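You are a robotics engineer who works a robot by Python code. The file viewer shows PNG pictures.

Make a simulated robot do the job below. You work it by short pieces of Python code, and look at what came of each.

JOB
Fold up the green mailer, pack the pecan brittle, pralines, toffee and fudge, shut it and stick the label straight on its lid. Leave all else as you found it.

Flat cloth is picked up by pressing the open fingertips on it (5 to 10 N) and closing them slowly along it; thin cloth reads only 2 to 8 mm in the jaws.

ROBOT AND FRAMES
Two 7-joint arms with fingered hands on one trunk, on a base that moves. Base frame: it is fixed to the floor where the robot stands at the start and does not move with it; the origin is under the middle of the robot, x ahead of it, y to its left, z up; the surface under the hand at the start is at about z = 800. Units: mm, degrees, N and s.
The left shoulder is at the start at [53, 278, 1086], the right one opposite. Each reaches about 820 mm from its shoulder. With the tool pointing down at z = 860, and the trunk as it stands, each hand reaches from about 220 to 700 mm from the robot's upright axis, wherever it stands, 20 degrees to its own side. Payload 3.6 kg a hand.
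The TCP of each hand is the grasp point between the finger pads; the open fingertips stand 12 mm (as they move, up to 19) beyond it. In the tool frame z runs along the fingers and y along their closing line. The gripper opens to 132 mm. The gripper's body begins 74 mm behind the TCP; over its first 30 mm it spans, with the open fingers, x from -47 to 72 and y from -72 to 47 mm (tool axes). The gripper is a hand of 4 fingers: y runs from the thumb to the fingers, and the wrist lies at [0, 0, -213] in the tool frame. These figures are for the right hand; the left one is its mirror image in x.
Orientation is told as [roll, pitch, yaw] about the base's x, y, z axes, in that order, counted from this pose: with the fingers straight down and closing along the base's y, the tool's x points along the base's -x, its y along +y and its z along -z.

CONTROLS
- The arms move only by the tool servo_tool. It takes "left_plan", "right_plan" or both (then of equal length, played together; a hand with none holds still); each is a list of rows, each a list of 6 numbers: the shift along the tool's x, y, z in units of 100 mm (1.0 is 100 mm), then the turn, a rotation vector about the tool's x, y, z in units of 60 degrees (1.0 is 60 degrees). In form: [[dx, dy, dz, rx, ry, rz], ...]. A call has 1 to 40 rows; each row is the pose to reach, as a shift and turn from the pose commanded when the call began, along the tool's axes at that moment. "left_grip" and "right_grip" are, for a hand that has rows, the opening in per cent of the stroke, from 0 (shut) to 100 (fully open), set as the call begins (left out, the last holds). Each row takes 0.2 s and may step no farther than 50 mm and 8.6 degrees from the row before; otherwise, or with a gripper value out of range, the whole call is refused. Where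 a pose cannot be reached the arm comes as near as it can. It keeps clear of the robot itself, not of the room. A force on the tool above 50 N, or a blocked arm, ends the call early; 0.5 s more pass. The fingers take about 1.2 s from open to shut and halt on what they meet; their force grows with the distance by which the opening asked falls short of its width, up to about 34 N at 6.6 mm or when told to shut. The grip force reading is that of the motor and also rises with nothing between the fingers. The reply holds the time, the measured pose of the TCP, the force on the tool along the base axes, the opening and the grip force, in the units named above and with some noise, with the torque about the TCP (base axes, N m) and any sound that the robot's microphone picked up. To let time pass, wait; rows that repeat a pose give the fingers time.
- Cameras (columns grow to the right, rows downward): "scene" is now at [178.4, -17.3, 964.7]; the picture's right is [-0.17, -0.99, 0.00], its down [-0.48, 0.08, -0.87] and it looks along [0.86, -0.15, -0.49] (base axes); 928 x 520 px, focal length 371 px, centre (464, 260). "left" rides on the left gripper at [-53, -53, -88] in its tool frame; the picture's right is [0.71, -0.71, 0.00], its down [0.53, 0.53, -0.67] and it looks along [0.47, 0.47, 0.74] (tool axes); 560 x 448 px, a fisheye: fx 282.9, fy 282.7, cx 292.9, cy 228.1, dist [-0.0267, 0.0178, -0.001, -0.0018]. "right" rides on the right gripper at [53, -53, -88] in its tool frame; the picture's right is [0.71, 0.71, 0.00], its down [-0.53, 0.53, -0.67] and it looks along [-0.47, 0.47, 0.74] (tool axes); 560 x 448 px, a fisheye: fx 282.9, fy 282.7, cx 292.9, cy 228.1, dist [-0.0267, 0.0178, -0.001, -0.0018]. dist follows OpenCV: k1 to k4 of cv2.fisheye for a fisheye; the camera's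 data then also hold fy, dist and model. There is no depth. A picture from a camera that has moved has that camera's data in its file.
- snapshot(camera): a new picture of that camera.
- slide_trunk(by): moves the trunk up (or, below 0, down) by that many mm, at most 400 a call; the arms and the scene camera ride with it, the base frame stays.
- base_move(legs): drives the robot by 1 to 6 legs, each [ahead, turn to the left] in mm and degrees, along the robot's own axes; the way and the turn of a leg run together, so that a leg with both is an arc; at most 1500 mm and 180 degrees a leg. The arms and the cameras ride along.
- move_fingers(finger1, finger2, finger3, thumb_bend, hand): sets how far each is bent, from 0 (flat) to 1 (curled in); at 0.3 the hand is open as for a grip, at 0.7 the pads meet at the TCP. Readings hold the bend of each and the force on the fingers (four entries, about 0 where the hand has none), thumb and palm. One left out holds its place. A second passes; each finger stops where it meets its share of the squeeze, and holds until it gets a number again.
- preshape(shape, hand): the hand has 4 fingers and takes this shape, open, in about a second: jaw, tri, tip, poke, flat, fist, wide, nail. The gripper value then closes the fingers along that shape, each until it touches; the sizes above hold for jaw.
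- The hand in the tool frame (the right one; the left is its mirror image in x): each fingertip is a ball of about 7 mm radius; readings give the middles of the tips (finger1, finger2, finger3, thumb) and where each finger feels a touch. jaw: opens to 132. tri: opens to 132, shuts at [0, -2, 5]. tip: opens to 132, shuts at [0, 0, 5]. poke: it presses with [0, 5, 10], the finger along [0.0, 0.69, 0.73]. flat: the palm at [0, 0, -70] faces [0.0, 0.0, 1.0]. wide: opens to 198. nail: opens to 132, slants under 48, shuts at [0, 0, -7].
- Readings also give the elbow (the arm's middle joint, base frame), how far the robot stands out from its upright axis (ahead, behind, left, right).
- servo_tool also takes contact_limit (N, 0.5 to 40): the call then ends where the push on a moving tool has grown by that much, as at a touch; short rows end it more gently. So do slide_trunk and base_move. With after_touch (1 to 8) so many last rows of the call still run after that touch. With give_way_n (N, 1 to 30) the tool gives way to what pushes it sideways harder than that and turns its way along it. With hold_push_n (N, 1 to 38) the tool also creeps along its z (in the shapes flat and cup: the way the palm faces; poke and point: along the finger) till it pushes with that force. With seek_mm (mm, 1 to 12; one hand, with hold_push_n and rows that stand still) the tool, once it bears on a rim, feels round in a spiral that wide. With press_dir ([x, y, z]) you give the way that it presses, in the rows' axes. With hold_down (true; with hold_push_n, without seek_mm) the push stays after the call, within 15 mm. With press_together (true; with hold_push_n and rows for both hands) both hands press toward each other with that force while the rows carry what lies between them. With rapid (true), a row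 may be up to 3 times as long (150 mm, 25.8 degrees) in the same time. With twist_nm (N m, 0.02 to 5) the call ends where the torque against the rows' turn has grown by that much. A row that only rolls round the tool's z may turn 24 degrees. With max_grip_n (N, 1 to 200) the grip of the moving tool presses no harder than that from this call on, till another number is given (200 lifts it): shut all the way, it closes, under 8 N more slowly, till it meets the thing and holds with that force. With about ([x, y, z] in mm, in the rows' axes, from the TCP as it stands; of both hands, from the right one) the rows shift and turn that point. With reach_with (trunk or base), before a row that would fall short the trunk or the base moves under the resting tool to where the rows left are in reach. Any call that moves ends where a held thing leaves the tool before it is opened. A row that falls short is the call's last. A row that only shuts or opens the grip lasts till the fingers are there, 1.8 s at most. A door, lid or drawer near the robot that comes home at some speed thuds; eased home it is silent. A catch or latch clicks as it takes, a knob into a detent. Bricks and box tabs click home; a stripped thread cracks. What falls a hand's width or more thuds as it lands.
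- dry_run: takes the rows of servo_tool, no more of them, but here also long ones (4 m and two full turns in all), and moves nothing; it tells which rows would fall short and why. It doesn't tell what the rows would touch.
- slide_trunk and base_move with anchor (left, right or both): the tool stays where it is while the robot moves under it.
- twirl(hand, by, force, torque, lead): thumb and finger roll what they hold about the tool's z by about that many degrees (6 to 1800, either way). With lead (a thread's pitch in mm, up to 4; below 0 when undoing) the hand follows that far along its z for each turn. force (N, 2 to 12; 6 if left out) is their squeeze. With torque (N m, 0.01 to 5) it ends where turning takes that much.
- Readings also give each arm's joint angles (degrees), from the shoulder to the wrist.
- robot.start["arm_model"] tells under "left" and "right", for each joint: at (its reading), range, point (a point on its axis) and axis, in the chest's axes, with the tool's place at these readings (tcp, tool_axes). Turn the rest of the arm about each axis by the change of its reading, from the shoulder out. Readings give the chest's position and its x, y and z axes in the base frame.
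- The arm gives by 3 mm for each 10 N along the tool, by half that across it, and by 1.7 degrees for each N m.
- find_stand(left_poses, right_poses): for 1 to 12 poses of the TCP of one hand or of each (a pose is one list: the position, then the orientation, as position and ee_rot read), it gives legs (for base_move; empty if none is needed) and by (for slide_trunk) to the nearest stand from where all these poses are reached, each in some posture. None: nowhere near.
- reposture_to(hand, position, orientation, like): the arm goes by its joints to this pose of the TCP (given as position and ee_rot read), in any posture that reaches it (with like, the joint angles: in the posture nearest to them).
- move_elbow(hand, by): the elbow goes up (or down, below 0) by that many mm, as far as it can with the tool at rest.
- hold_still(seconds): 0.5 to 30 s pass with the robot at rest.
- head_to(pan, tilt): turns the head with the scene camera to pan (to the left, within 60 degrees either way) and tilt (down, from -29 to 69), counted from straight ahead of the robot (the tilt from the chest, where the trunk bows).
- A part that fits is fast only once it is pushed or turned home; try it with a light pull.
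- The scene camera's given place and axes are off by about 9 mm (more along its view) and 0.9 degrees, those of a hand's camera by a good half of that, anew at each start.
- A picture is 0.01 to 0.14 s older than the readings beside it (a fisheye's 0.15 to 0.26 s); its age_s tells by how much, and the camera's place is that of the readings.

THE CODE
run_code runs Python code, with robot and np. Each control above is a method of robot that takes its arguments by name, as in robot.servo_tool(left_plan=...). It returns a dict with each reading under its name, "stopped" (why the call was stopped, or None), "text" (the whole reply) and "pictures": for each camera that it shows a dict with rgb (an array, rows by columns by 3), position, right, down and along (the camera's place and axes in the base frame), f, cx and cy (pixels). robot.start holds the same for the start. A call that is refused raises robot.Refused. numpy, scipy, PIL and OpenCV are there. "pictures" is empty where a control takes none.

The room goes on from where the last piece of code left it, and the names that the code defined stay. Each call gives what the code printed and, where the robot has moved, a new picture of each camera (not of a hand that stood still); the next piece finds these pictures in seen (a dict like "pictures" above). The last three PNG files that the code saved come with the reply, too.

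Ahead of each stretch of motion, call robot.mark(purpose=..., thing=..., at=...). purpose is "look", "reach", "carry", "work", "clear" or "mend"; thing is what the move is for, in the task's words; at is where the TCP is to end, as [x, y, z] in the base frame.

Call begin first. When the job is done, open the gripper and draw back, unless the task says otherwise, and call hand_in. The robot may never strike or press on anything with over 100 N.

Request:
begin()

```text
The code runs in /workdir/runs/start0.
time_s: 0.0
left_position: [442.2, 201.7, 930.5]
left_ee_rot: [0.1, 0.1, 0.1]
left_wrist_force: [0.0, -0.2, 0.2]
left_torque: [0.01, -0.02, 0.0]
left_opening: 131.7
left_grasp_force: 0.0
left_shape: jaw
left_bend: [0.3, 0.3, 0.3, 0.3]
left_finger forces: [0.1, 0.1, 0.1, 0.0, 0.0, 0.1]
left_fingertips: [[-72.9, -0.3, 5.6], [0.6, 72.9, 4.2], [72.8, -0.2, 4.6], [0.3, -73.6, 4.6]]
left_joint angles: [75.5, 53.8, -51.7, 108.3, -89.2, 104.1, -21.1]
left_elbow: [312.9, 453.1, 1072.5]
right_position: [503.5, -223.8, 983.5]
right_ee_rot: [0.0, 0.2, 0.0]
right_wrist_force: [0.1, 0.1, -0.2]
right_torque: [0.01, 0.0, -0.01]
right_opening: 131.9
right_grasp_force: 0.1
right_shape: jaw
right_bend: [0.3, 0.3, 0.3, 0.3]
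right_finger forces: [0.0, 0.1, 0.0, 0.1, 0.1, 0.0]
right_fingertips: [[71.4, -0.6, 5.2], [-0.2, 72.2, 4.9], [-71.9, -1.0, 4.7], [0.3, -73.4, 4.7]]
right_joint angles: [78.4, 47.7, -42.2, 90.0, 85.7, -115.2, -34.3]
right_elbow: [331.2, -422.5, 1078.7]
trunk travel left (down, up): [-350.0, 326.0]
robot x, y, heading: [2.0, -0.8, 0.1]
stands out: [584.0, 250.0, 522.0, 500.0]
chest position: [14.3, -0.6, 1073.0]
chest axes: [[0.998, 0.0, -0.0636], [0.0, 1.0, 0.0], [0.0636, 0.0, 0.998]]
head pan, tilt: [-9.8, 29.3]
at 0 s; pictures: scene, right, left
```

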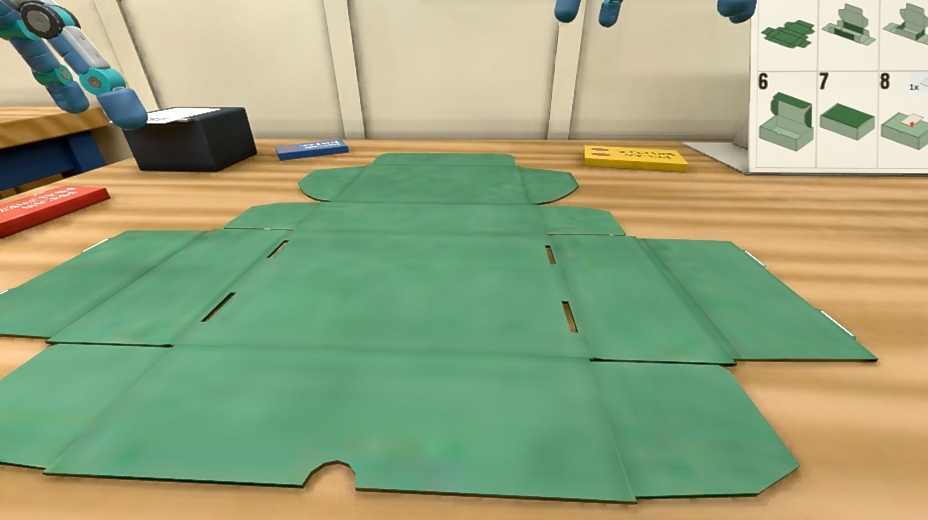

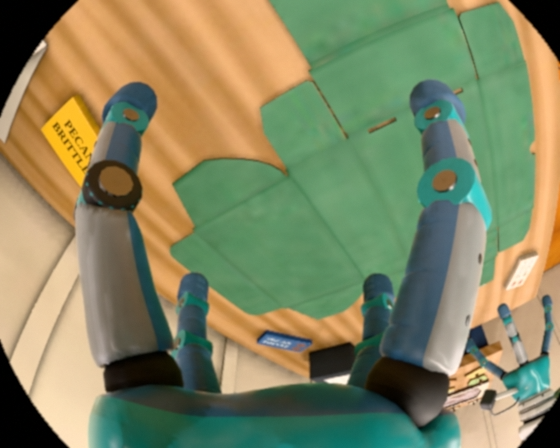

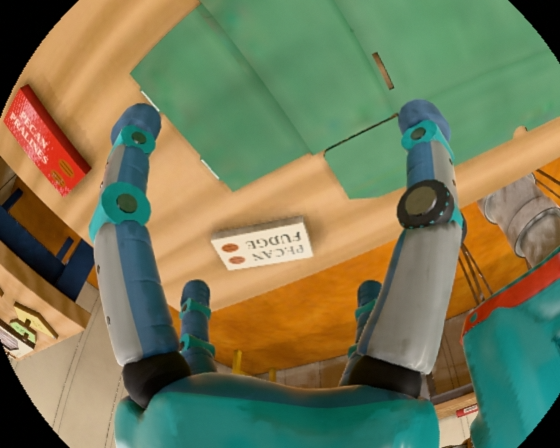

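```python
import json
s=robot.start
for k,v in s.items():
    if k=='pictures':
        for c,p in v.items():
            print(c,{a:(b if a!='rgb' else b.shape) for a,b in p.items()})
    elif k!='text': print(k,v)
print([m for m in dir(robot) if not m.startswith('_')])
import os; print(os.getcwd(), os.listdir('.'))
```

```text
stopped None
time_s 0.0
left_position [442.2, 201.7, 930.5]
left_ee_rot [0.1, 0.1, 0.1]
left_wrist_force [0.0, -0.2, 0.2]
left_torque [0.01, -0.02, 0.0]
left_opening 131.7
left_grasp_force 0.0
left_shape jaw
left_bend [0.3, 0.3, 0.3, 0.3]
left_finger forces [0.1, 0.1, 0.1, 0.0, 0.0, 0.1]
left_fingertips [[-72.9, -0.3, 5.6], [0.6, 72.9, 4.2], [72.8, -0.2, 4.6], [0.3, -73.6, 4.6]]
left_joint angles [75.5, 53.8, -51.7, 108.3, -89.2, 104.1, -21.1]
left_elbow [312.9, 453.1, 1072.5]
right_position [503.5, -223.8, 983.5]
right_ee_rot [0.0, 0.2, 0.0]
right_wrist_force [0.1, 0.1, -0.2]
right_torque [0.01, 0.0, -0.01]
right_opening 131.9
right_grasp_force 0.1
right_shape jaw
right_bend [0.3, 0.3, 0.3, 0.3]
right_finger forces [0.0, 0.1, 0.0, 0.1, 0.1, 0.0]
right_fingertips [[71.4, -0.6, 5.2], [-0.2, 72.2, 4.9], [-71.9, -1.0, 4.7], [0.3, -73.4, 4.7]]
right_joint angles [78.4, 47.7, -42.2, 90.0, 85.7, -115.2, -34.3]
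right_elbow [331.2, -422.5, 1078.7]
trunk travel left (down, up) [-350.0, 326.0]
robot x, y, heading [2.0, -0.8, 0.1]
stands out [584.0, 250.0, 522.0, 500.0]
chest position [14.3, -0.6, 1073.0]
chest axes [[0.998, 0.0, -0.0636], [0.0, 1.0, 0.0], [0.0636, 0.0, 0.998]]
head pan, tilt [-9.8, 29.3]
scene {'position': array([178.4, -17.3, 964.7]), 'right': array([-1.703e-01, -9.854e-01,  2.000e-04]), 'down': array([-0.4834,  0.0834, -0.8714]), 'along': array([ 0.8587, -0.1485, -0.4905]), 'f': 370.6, 'cx': 464.0, 'cy': 260.0, 'age_s': 0.114, 'rgb': (520, 928, 3)}
right {'position': array([ 450.9, -277.7, 1073.3]), 'right': array([-7.068e-01,  7.074e-01, -6.000e-04]), 'down': array([0.5259, 0.526 , 0.6684]), 'along': array([ 0.4732,  0.4721, -0.7438]), 'f': 282.9, 'cx': 292.9, 'cy': 228.1, 'fy': 282.7, 'dist': array([-0.0267,  0.0178, -0.001 , -0.0018]), 'model': 'fisheye', 'age_s': 0.219, 'rgb': (448, 560, 3)}
left {'position': array([ 496.2,  150.4, 1017.3]), 'right': array([-7.066e-01, -7.076e-01,  2.000e-04]), 'down': array([-0.5258,  0.5252,  0.6691]), 'along': array([-0.4736,  0.4727, -0.7432]), 'f': 282.9, 'cx': 292.9, 'cy': 228.1, 'fy': 282.7, 'dist': array([-0.0267,  0.0178, -0.001 , -0.0018]), 'model': 'fisheye', 'age_s': 0.19, 'rgb': (448, 560, 3)}
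arm_model {'left': {'at': [75.54, 53.82, -51.74, 108.29, -89.19, 104.14, -21.12], 'range': [[-66.0, 170.0], [-23.0, 147.0], [-147.0, 147.0], [2.0, 144.0], [-164.0, 164.0], [-115.0, 115.0], [-172.0, 172.0]], 'point': [[18.8, 214.6, 1.4], [38.2, 278.1, 15.9], [111.0, 337.0, 14.5], [298.4, 452.7, 19.5], [356.2, 380.0, 46.1], [421.5, 202.8, 98.2], [425.0, 202.8, 43.3]], 'axis': [[0.0003, -0.9553, -0.2955], [0.2487, -0.2862, 0.9253], [-0.7771, -0.6292, 0.0143], [0.1627, -0.2228, -0.9612], [-0.3333, 0.9045, -0.2661], [0.9309, 0.3605, 0.0594], [-0.0636, 0.0, 0.998]], 'slides': [False, False, False, False, False, False, False], 'tcp': [435.0, 202.8, -114.2], 'tool_axes': [[-0.998, -0.0002, -0.0636], [-0.0002, 1.0, 0.0], [0.0636, 0.0, -0.998]]}, 'right': {'at': [78.41, 47.69, -42.21, 90.01, 85.68, -115.21, -34.34], 'range': [[-66.0, 170.0], [-23.0, 147.0], [-147.0, 147.0], [2.0, 144.0], [-164.0, 164.0], [-115.0, 115.0], [-172.0, 172.0]], 'point': [[18.8, -214.6, 1.4], [38.5, -277.9, 16.8], [117.5, -328.0, 15.5], [315.9, -423.3, 25.6], [384.9, -370.1, 67.3], [479.4, -223.7, 156.8], [482.9, -223.7, 102.0]], 'axis': [[-0.0003, -0.9553, 0.2955], [-0.1999, -0.2895, -0.9361], [0.8441, -0.536, -0.0145], [-0.2342, -0.3929, 0.8893], [0.4822, 0.7473, 0.4572], [0.8241, -0.564, 0.0526], [0.0634, -0.0004, -0.998]], 'slides': [False, False, False, False, False, False, False], 'tcp': [492.9, -223.8, -55.6], 'tool_axes': [[-0.998, -0.0002, -0.0634], [-0.0001, 1.0, -0.0004], [0.0634, -0.0004, -0.998]]}}
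['Refused', 'start']
/workdir/runs/start0 ['now.json', '.link', '.new', '.mark', '.shown', 'printed.txt', 'pics']
at 0 s; pictures: none, as the robot has not moved
```

```python
from PIL import Image
import cv2
def save(p,name,scale=1,crop=None):
    a=p['rgb'] if isinstance(p,dict) else p
    im=Image.fromarray(np.asarray(a).astype('uint8'))
    if crop: im=im.crop(crop)
    if scale!=1: im=im.resize((int(im.width*scale),int(im.height*scale)),Image.LANCZOS)
    im.save(name)
P0=robot.start['pictures']
robot.mark(purpose='look',thing='instruction card',at=[503,-224,983])
r=robot.head_to(pan=-48,tilt=12)
print(r['text'])
pc=robot.snapshot(camera='scene')
print(pc.keys())
PC=pc['pictures']['scene']
save(PC,'card.png',2)
```

```text
time_s: 1.4
left_position: [442.2, 201.9, 930.1]
left_ee_rot: [0.1, 0.1, 0.1]
left_wrist_force: [-0.2, 0.6, 0.9]
left_torque: [0.0, 0.01, 0.01]
left_opening: 131.7
left_grasp_force: 0.1
left_shape: jaw
left_bend: [0.3, 0.3, 0.3, 0.3]
left_finger forces: [0.0, 0.1, 0.0, 0.1, 0.0, 0.0]
left_fingertips: [[-72.9, -0.3, 5.6], [0.6, 72.9, 4.2], [72.8, -0.2, 4.6], [0.3, -73.6, 4.6]]
left_joint angles: [75.5, 53.8, -51.8, 108.3, -89.2, 104.1, -21.2]
left_elbow: [312.9, 453.1, 1072.5]
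right_position: [503.5, -223.6, 984.0]
right_ee_rot: [0.0, 0.2, 0.0]
right_wrist_force: [-0.6, 0.0, 0.5]
right_torque: [0.01, 0.03, 0.01]
right_opening: 131.9
right_grasp_force: 0.0
right_shape: jaw
right_bend: [0.3, 0.3, 0.3, 0.3]
right_finger forces: [0.0, 0.0, 0.0, 0.0, 0.1, 0.1]
right_fingertips: [[71.4, -0.6, 5.2], [-0.2, 72.2, 4.9], [-71.9, -1.0, 4.7], [0.3, -73.4, 4.7]]
right_joint angles: [78.5, 47.6, -42.2, 89.9, 85.7, -115.3, -34.3]
right_elbow: [332.0, -425.0, 1078.8]
trunk travel left (down, up): [-350.0, 326.0]
robot x, y, heading: [2.0, -0.8, 0.1]
stands out: [584.0, 250.0, 522.0, 500.0]
chest position: [14.3, -0.6, 1073.0]
chest axes: [[0.998, 0.0, -0.0636], [0.0, 1.0, 0.0], [0.0636, 0.0, 0.998]]
head pan, tilt: [-48.1, 12.1]
dict_keys(['stopped', 'text', 'taken', 'pictures'])
at 1 s; pictures: scene, card.png
```

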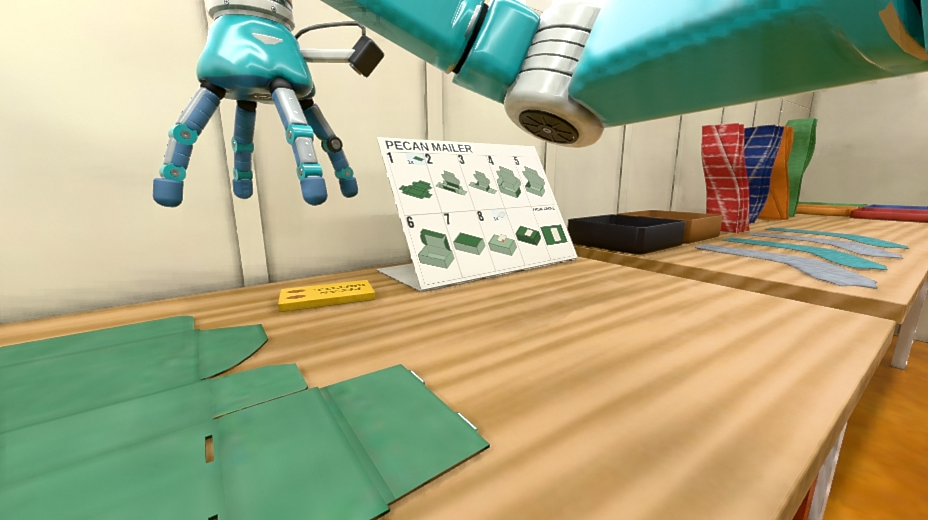

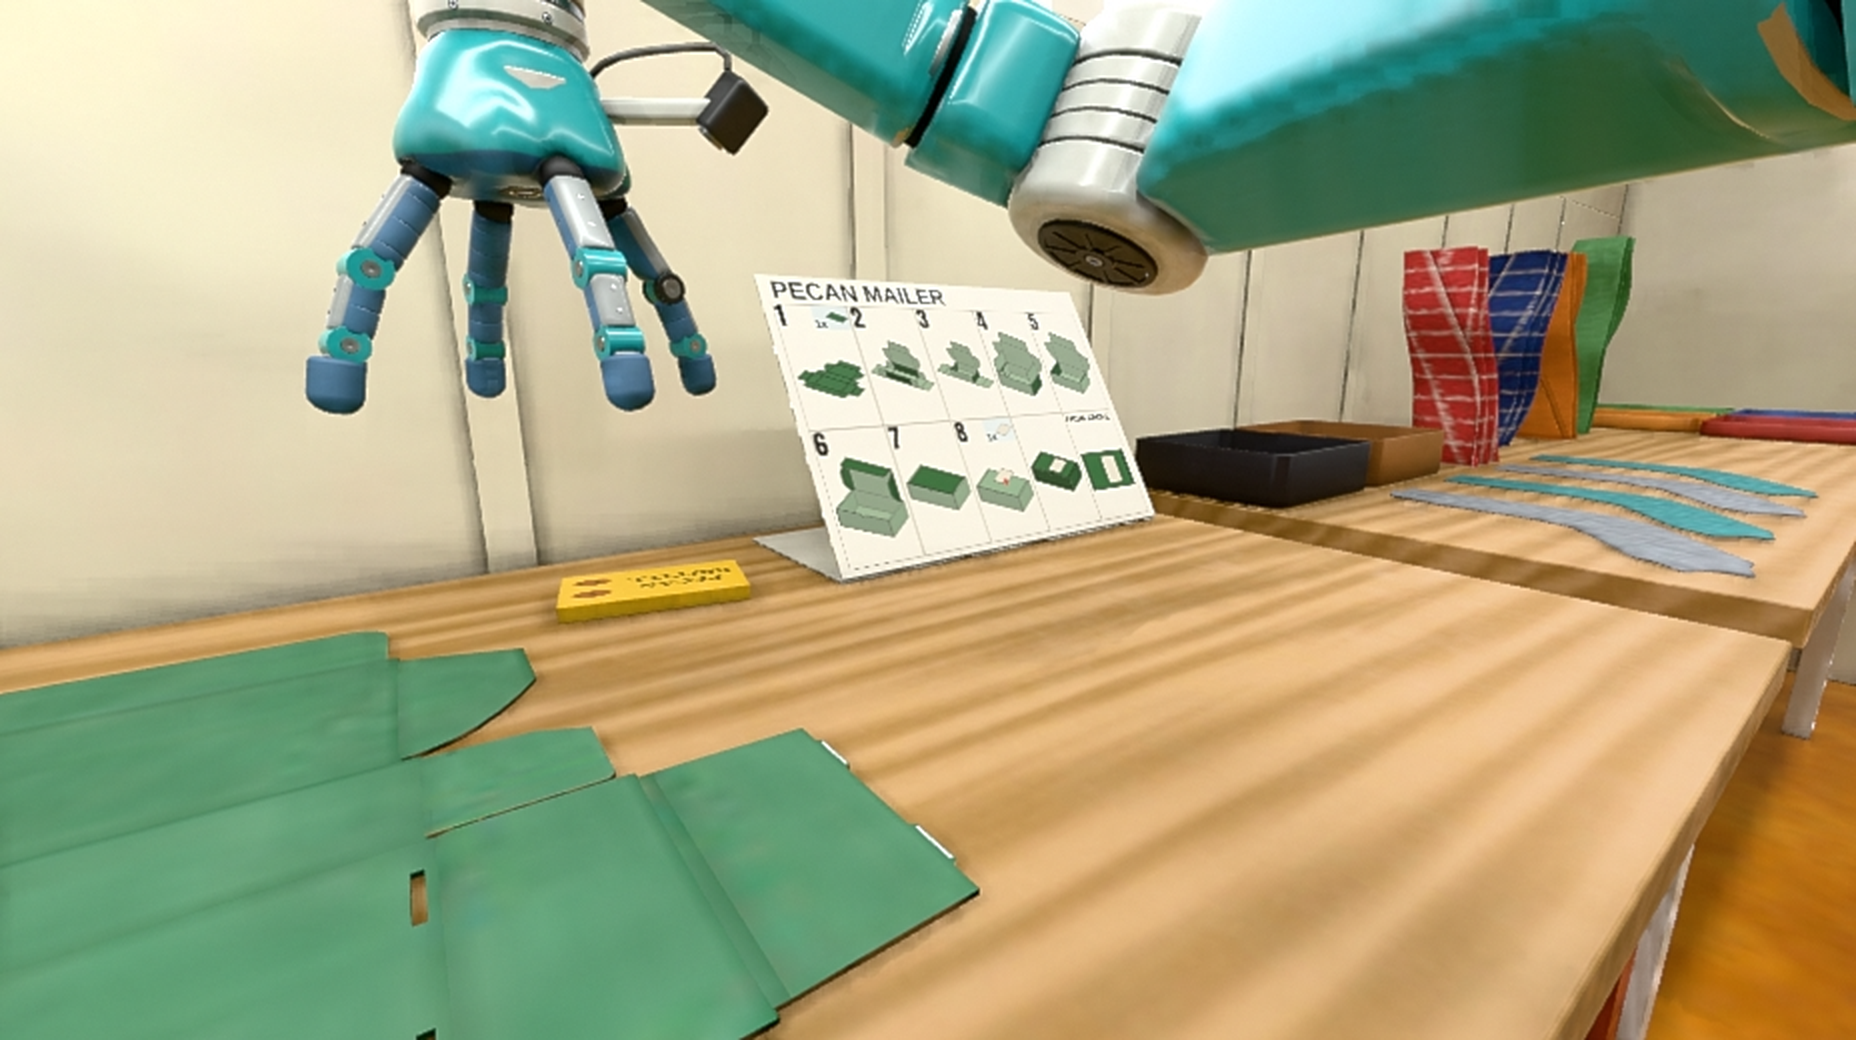

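```python
ims=[robot.snapshot(camera='scene')['pictures']['scene']['rgb'].astype(float) for i in range(6)]
a=np.mean(ims,0).astype('uint8')
src=np.float32([[377,137],[536,146],[578,259],[421,290]])
dst=np.float32([[0,0],[1500,0],[1500,1000],[0,1000]])
H=cv2.getPerspectiveTransform(src,dst)
w=cv2.warpPerspective(a,H,(1500,1000),flags=cv2.INTER_CUBIC)
Image.fromarray(w).save('cardw.png')
# also from the start picture
save(P0['scene'],'card0.png',5,(745,0,928,180))
```

```text
at 1 s; pictures: cardw.png, card0.png
```

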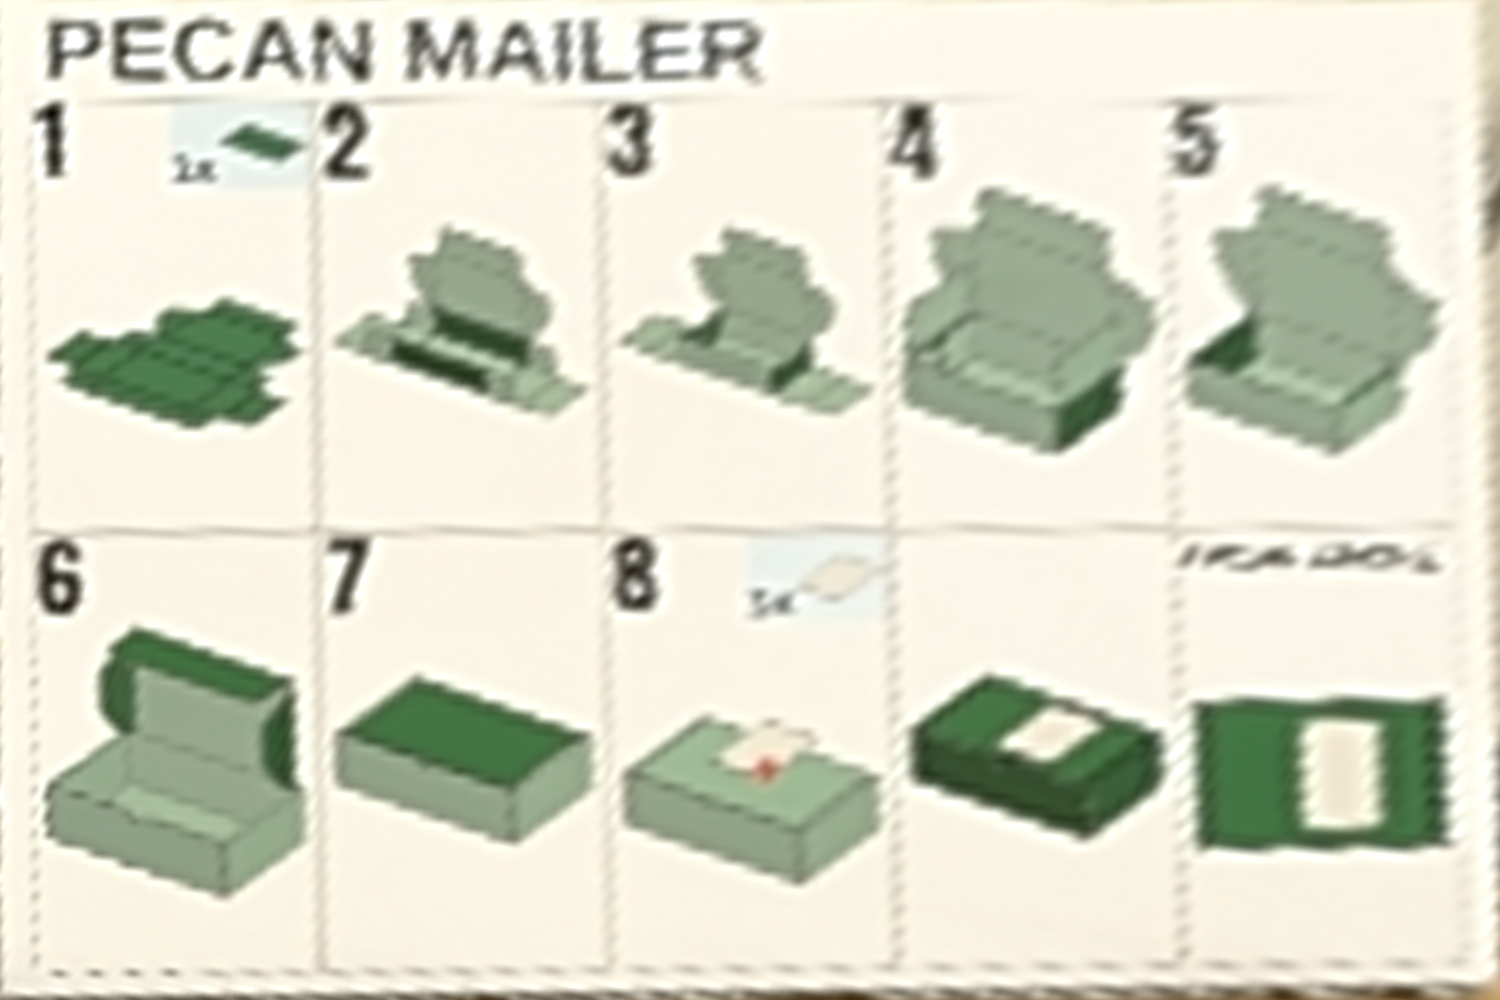

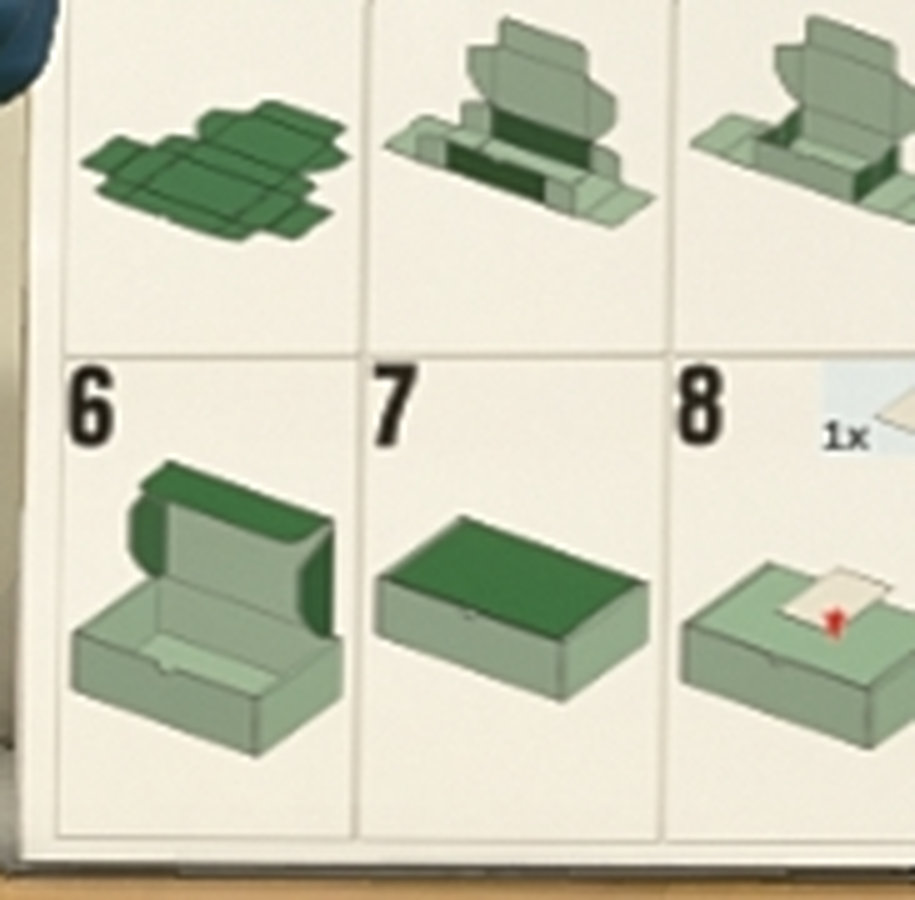

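```python
robot.mark(purpose='look',thing='label and sweets',at=[442,202,930])
r=robot.head_to(pan=42,tilt=25)
PL=robot.snapshot(camera='scene')['pictures']['scene']
save(PL,'left.png',2)
```

```text
at 3 s; pictures: scene, left.png
```

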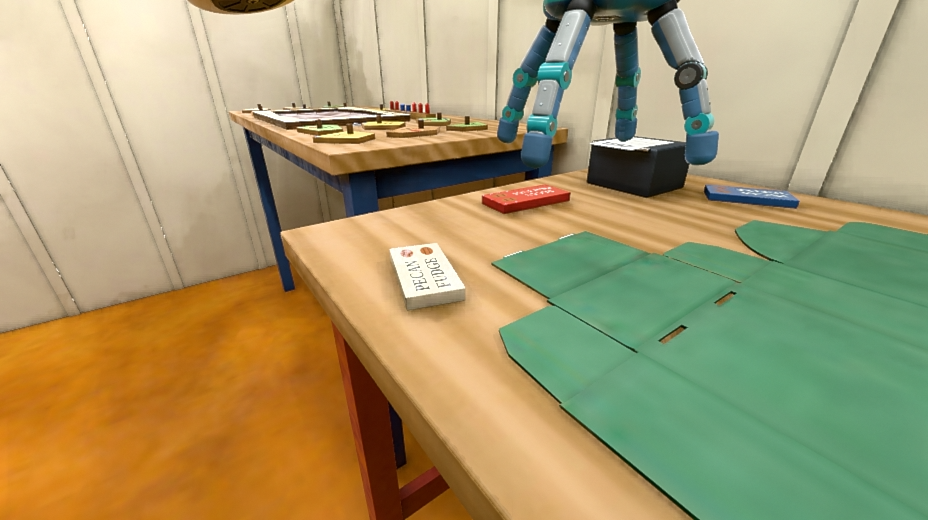

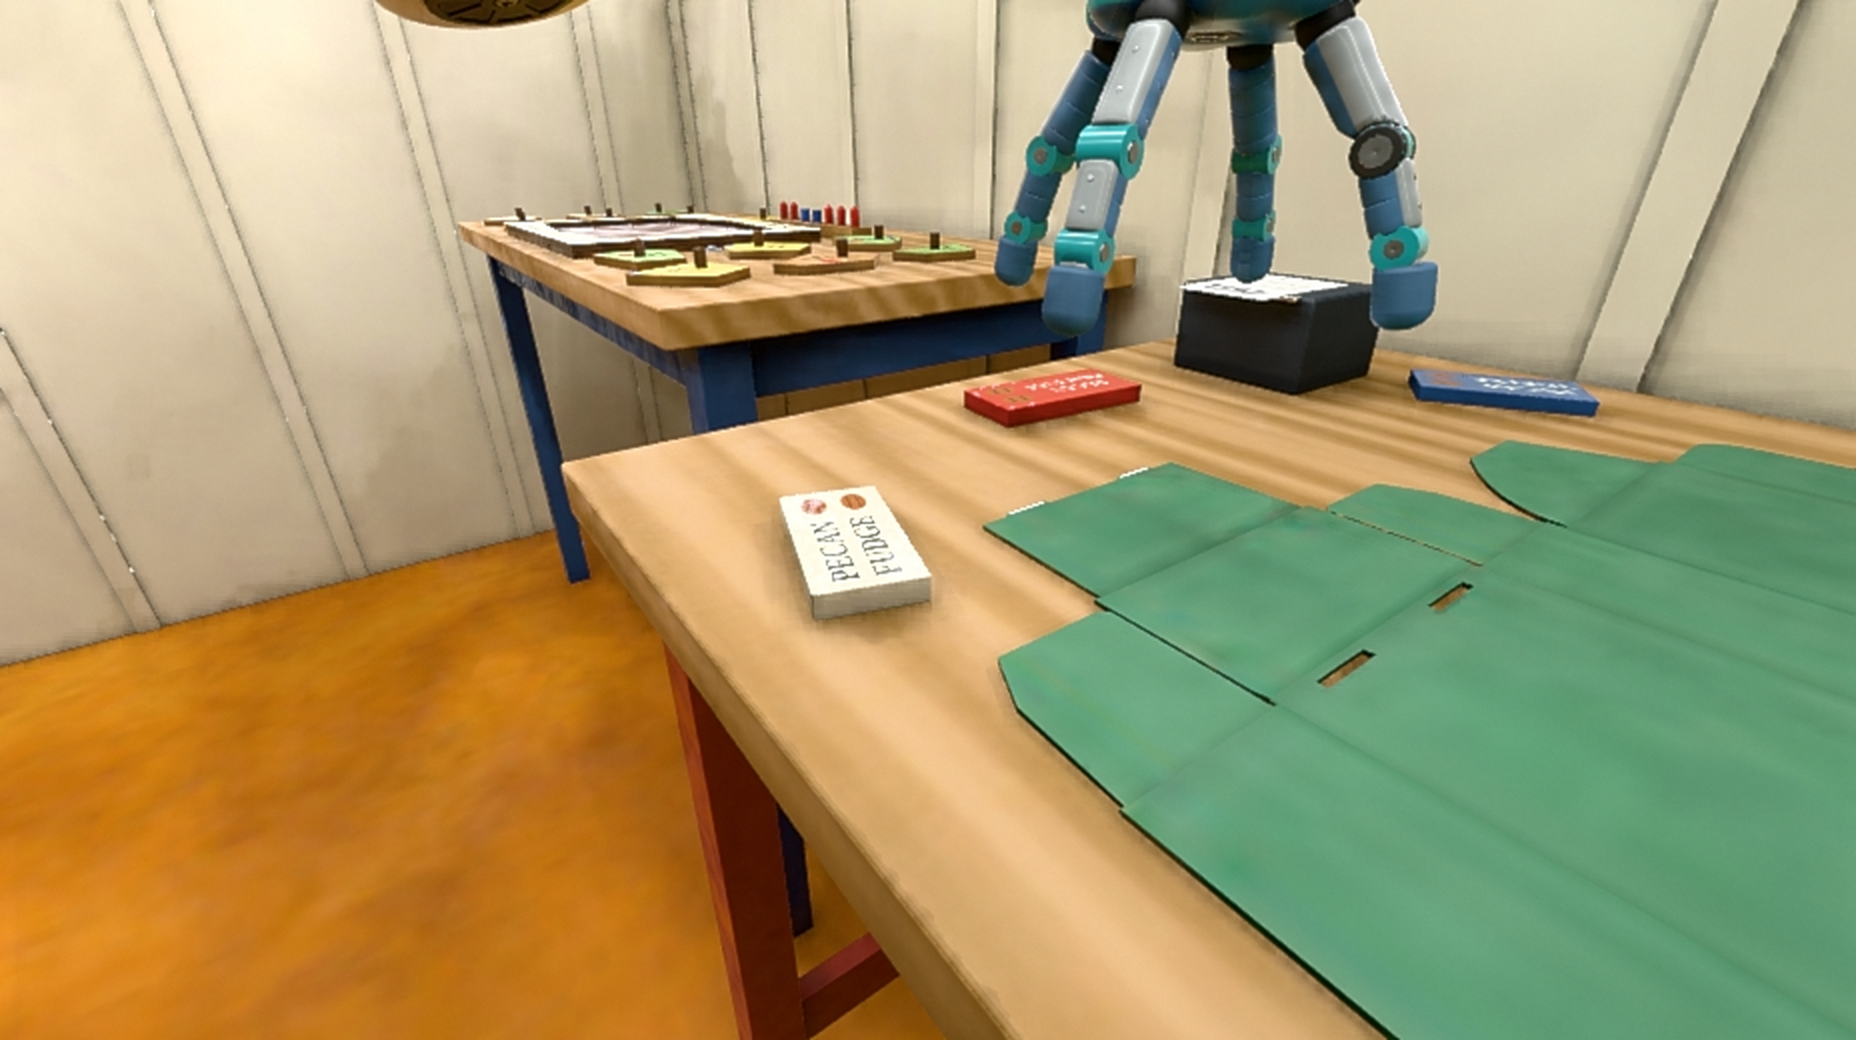

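```python
from scipy.spatial.transform import Rotation as Rot
np.set_printoptions(precision=1,suppress=True,linewidth=160)
def ray(p,u,v):
    x=(u-p['cx'])/p['f']; y=(v-p['cy'])/p.get('fy',p['f'])
    if p.get('model')=='fisheye':
        td=np.hypot(x,y); t=td; k=p['dist']
        for _ in range(20):
            t=td/(1+k[0]*t**2+k[1]*t**4+k[2]*t**6+k[3]*t**8)
        if td>1e-9: d=np.array([np.sin(t)*x/td,np.sin(t)*y/td,np.cos(t)])
        else: d=np.array([0,0,1.])
    else: d=np.array([x,y,1.])
    w=d[0]*np.array(p['right'])+d[1]*np.array(p['down'])+d[2]*np.array(p['along'])
    return w/np.linalg.norm(w)
def hit(p,u,v,z=800):
    d=ray(p,u,v); o=np.array(p['position'])
    return o+d*(z-o[2])/d[2]
def proj(p,X):
    X=np.asarray(X,float)-np.array(p['position'])
    x=X@np.array(p['right']); y=X@np.array(p['down']); z=X@np.array(p['along'])
    if p.get('model')=='fisheye':
        r=np.hypot(x,y); t=np.arctan2(r,z); k=p['dist']
        td=t*(1+k[0]*t**2+k[1]*t**4+k[2]*t**6+k[3]*t**8)
        s=td/np.maximum(r,1e-9)
        return np.stack([p['cx']+p['f']*x*s,p['cy']+p['fy']*y*s],-1)
    z=np.where(z>1,z,1e-3)
    return np.stack([p['cx']+p['f']*x/z,p['cy']+p['f']*y/z],-1)
def ortho(p,name,z=800,xr=(200,900),yr=(-500,550),s=1.5,grid=50):
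    xs=np.arange(xr[1],xr[0],-1/s); ys=np.arange(yr[1],yr[0],-1/s)
    X,Y=np.meshgrid(xs,ys,indexing='ij')
    uv=proj(p,np.stack([X,Y,np.full_like(X,z)],-1)).astype('float32')
    im=cv2.remap(np.asarray(p['rgb']).astype('uint8'),uv[...,0],uv[...,1],cv2.INTER_CUBIC)
    if grid:
        ov=im.copy()
        for x in range(int(np.ceil(xr[0]/grid)*grid),int(xr[1]),grid):
            r=int((xr[1]-x)*s); cv2.line(ov,(0,r),(im.shape[1],r),(255,255,255),1); cv2.putText(im,str(x),(2,r-2),0,0.45,(255,0,0),1);cv2.putText(ov,str(x),(2,r-2),0,0.45,(255,0,0),1)
        for y in range(int(np.ceil(yr[0]/grid)*grid),int(yr[1]),grid):
            c=int((yr[1]-y)*s); cv2.line(ov,(c,0),(c,im.shape[0]),(255,255,255),1); cv2.putText(im,str(y),(c+2,12),0,0.45,(255,0,0),1);cv2.putText(ov,str(y),(c+2,12),0,0.45,(255,0,0),1)
        im=cv2.addWeighted(im,0.7,ov,0.3,0)
    if name: Image.fromarray(im).save(name)
    return im
def snap(c='scene',n=1):
    ps=[robot.snapshot(camera=c)['pictures'][c] for i in range(n)]
    p=dict(ps[-1]); 
    if n>1: p['rgb']=np.mean([q['rgb'].astype(float) for q in ps],0).round().astype('uint8')
    return p
robot.mark(purpose='look',thing='green mailer',at=[442,202,1130])
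r=robot.slide_trunk(by=200)
r=robot.head_to(pan=0,tilt=48)
print(r['text'])
P1=snap('scene',4)
print({k:v for k,v in P1.items() if k!='rgb'})
ortho(P1,'o1.png')
```

```text
time_s: 8.0
left_position: [442.7, 202.5, 1129.6]
left_ee_rot: [0.1, 0.1, 0.1]
left_wrist_force: [-0.3, -0.1, -1.3]
left_torque: [0.04, -0.02, -0.01]
left_opening: 131.7
left_grasp_force: 0.0
left_shape: jaw
left_bend: [0.3, 0.3, 0.3, 0.3]
left_finger forces: [0.0, 0.0, 0.0, 0.0, 0.0, 0.0]
left_fingertips: [[-72.9, -0.3, 5.6], [0.6, 72.9, 4.2], [72.8, -0.2, 4.6], [0.3, -73.6, 4.6]]
left_joint angles: [74.5, 52.8, -55.0, 105.0, -89.0, 102.2, -23.5]
left_elbow: [302.4, 451.7, 1282.8]
right_position: [504.6, -223.8, 1183.9]
right_ee_rot: [0.0, 0.2, 0.0]
right_wrist_force: [-0.4, 0.1, -0.6]
right_torque: [0.0, 0.02, 0.0]
right_opening: 131.9
right_grasp_force: 0.0
right_shape: jaw
right_bend: [0.3, 0.3, 0.3, 0.3]
right_finger forces: [0.0, 0.0, 0.1, 0.0, 0.0, 0.1]
right_fingertips: [[71.4, -0.6, 5.2], [-0.2, 72.2, 4.9], [-71.9, -1.0, 4.7], [0.3, -73.4, 4.7]]
right_joint angles: [75.8, 45.1, -42.6, 86.2, 83.7, -115.1, -37.0]
right_elbow: [321.2, -415.6, 1280.7]
trunk travel left (down, up): [-550.0, 126.0]
robot x, y, heading: [2.0, -0.8, 0.1]
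stands out: [584.0, 250.0, 518.0, 493.0]
chest position: [1.6, -0.0, 1273.0]
chest axes: [[1.0, 0.0, -0.0051], [0.0, 1.0, 0.0], [0.0051, 0.0, 1.0]]
head pan, tilt: [0.1, 48.0]
{'position': array([ 163.6,    0.1, 1138.6]), 'right': array([ 0., -1.,  0.]), 'down': array([-0.7, -0. , -0.7]), 'along': array([ 0.7,  0. , -0.7]), 'f': 370.6, 'cx': 464.0, 'cy': 260.0, 'age_s': 0.11}
at 8 s; pictures: scene, right, left, o1.png
```

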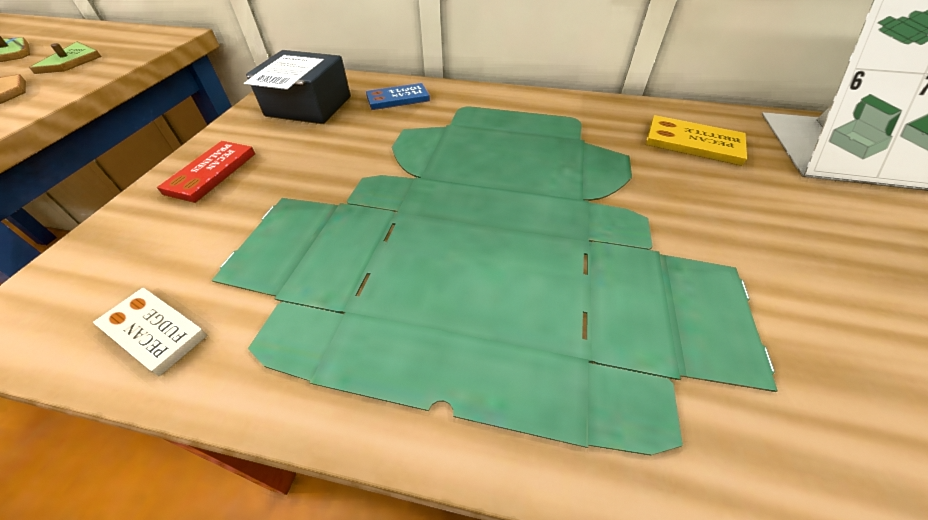

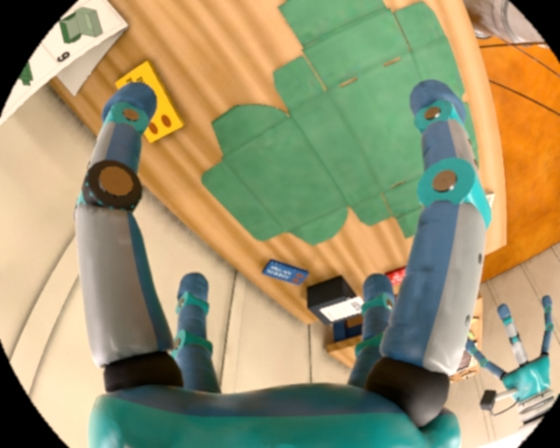

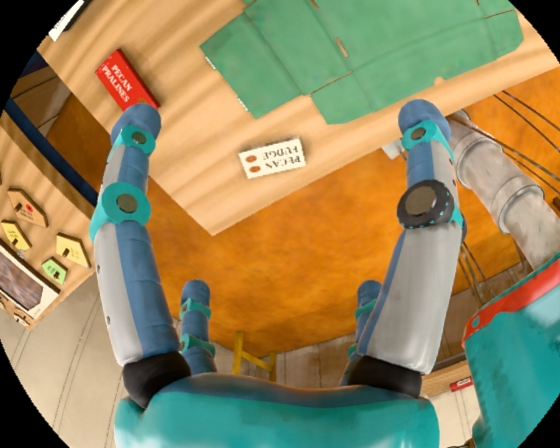

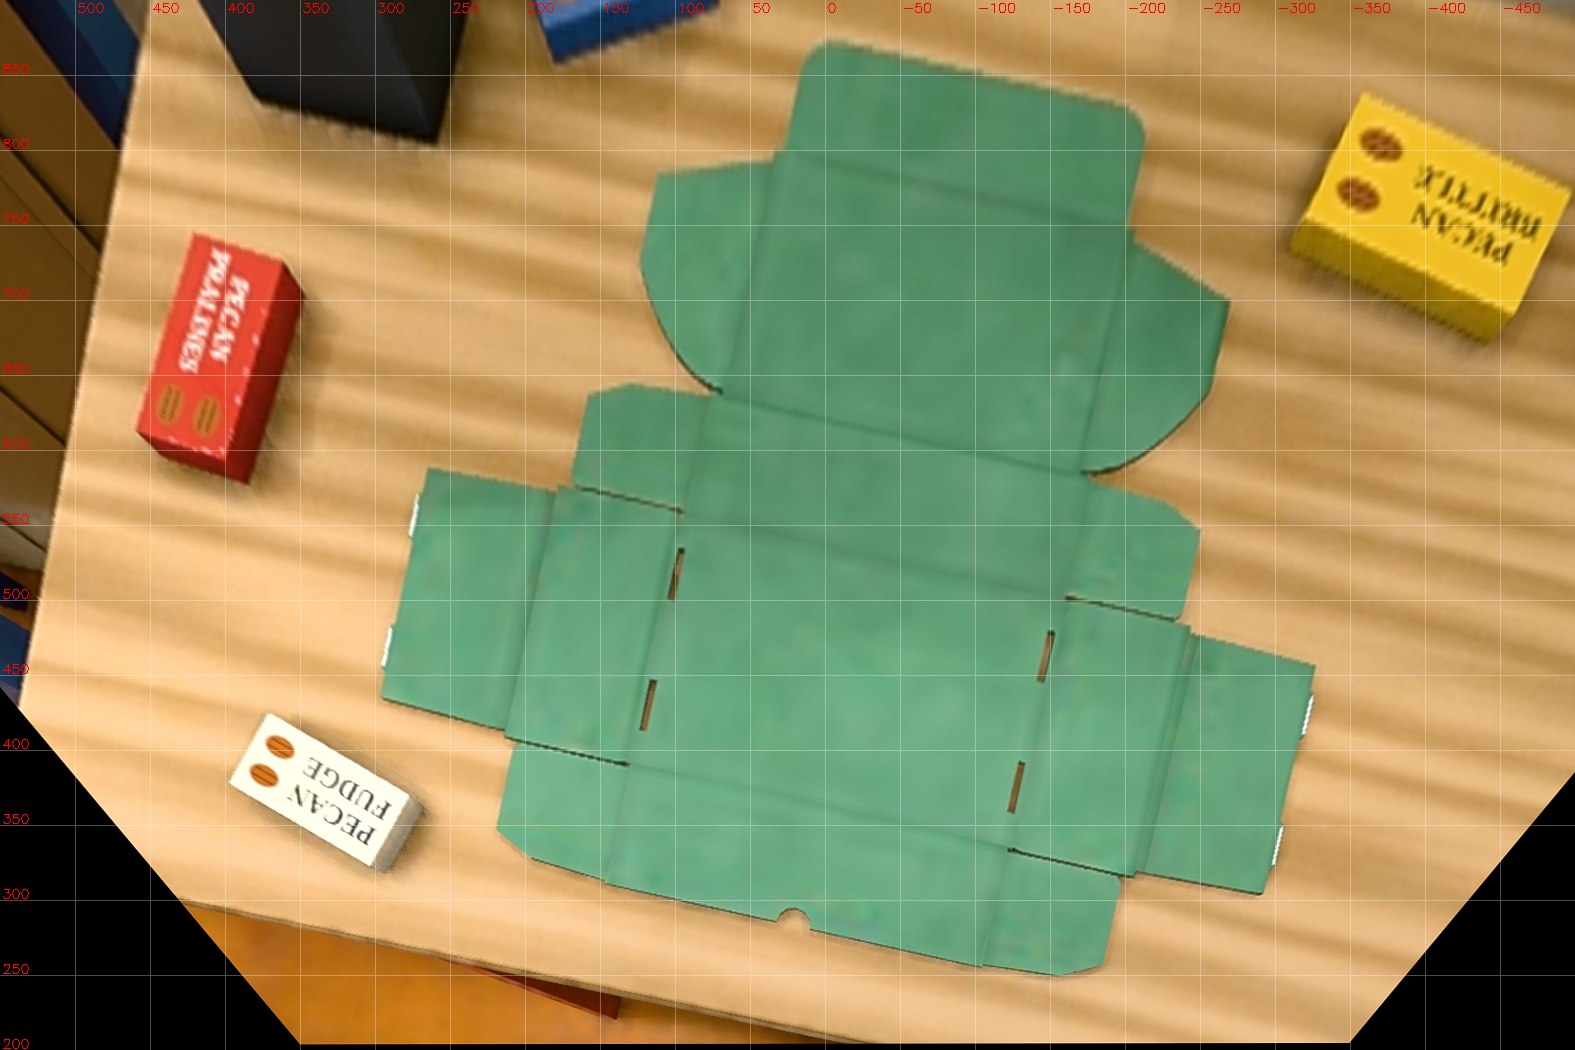

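```python
np.set_printoptions(precision=2,suppress=True,linewidth=160)
P1r=snap('right',4); P1l=snap('left',4)
def zoom(p,name,box,s=4,step=20):
    a=np.asarray(p['rgb']).astype('uint8')
    x0,y0,x1,y1=box
    im=cv2.resize(a[y0:y1,x0:x1],None,fx=s,fy=s,interpolation=cv2.INTER_CUBIC)
    if step:
        for x in range((x0//step+1)*step,x1,step):
            c=int((x-x0+0.5)*s); cv2.line(im,(c,0),(c,8),(255,0,0),1); cv2.putText(im,str(x),(c-12,20),0,0.4,(255,0,0),1)
        for y in range((y0//step+1)*step,y1,step):
            c=int((y-y0+0.5)*s); cv2.line(im,(0,c),(8,c),(255,0,0),1); cv2.putText(im,str(y),(10,c+4),0,0.4,(255,0,0),1)
    if name: Image.fromarray(im).save(name)
    return im
zoom(P0['scene'],'a.png',(520,140,928,520),4)
zoom(P0['scene'],'b.png',(0,140,408,520),4)
zoom(PL,'c.png',(470,120,928,440),4)
```

```text
at 8 s; pictures: a.png, b.png, c.png
```

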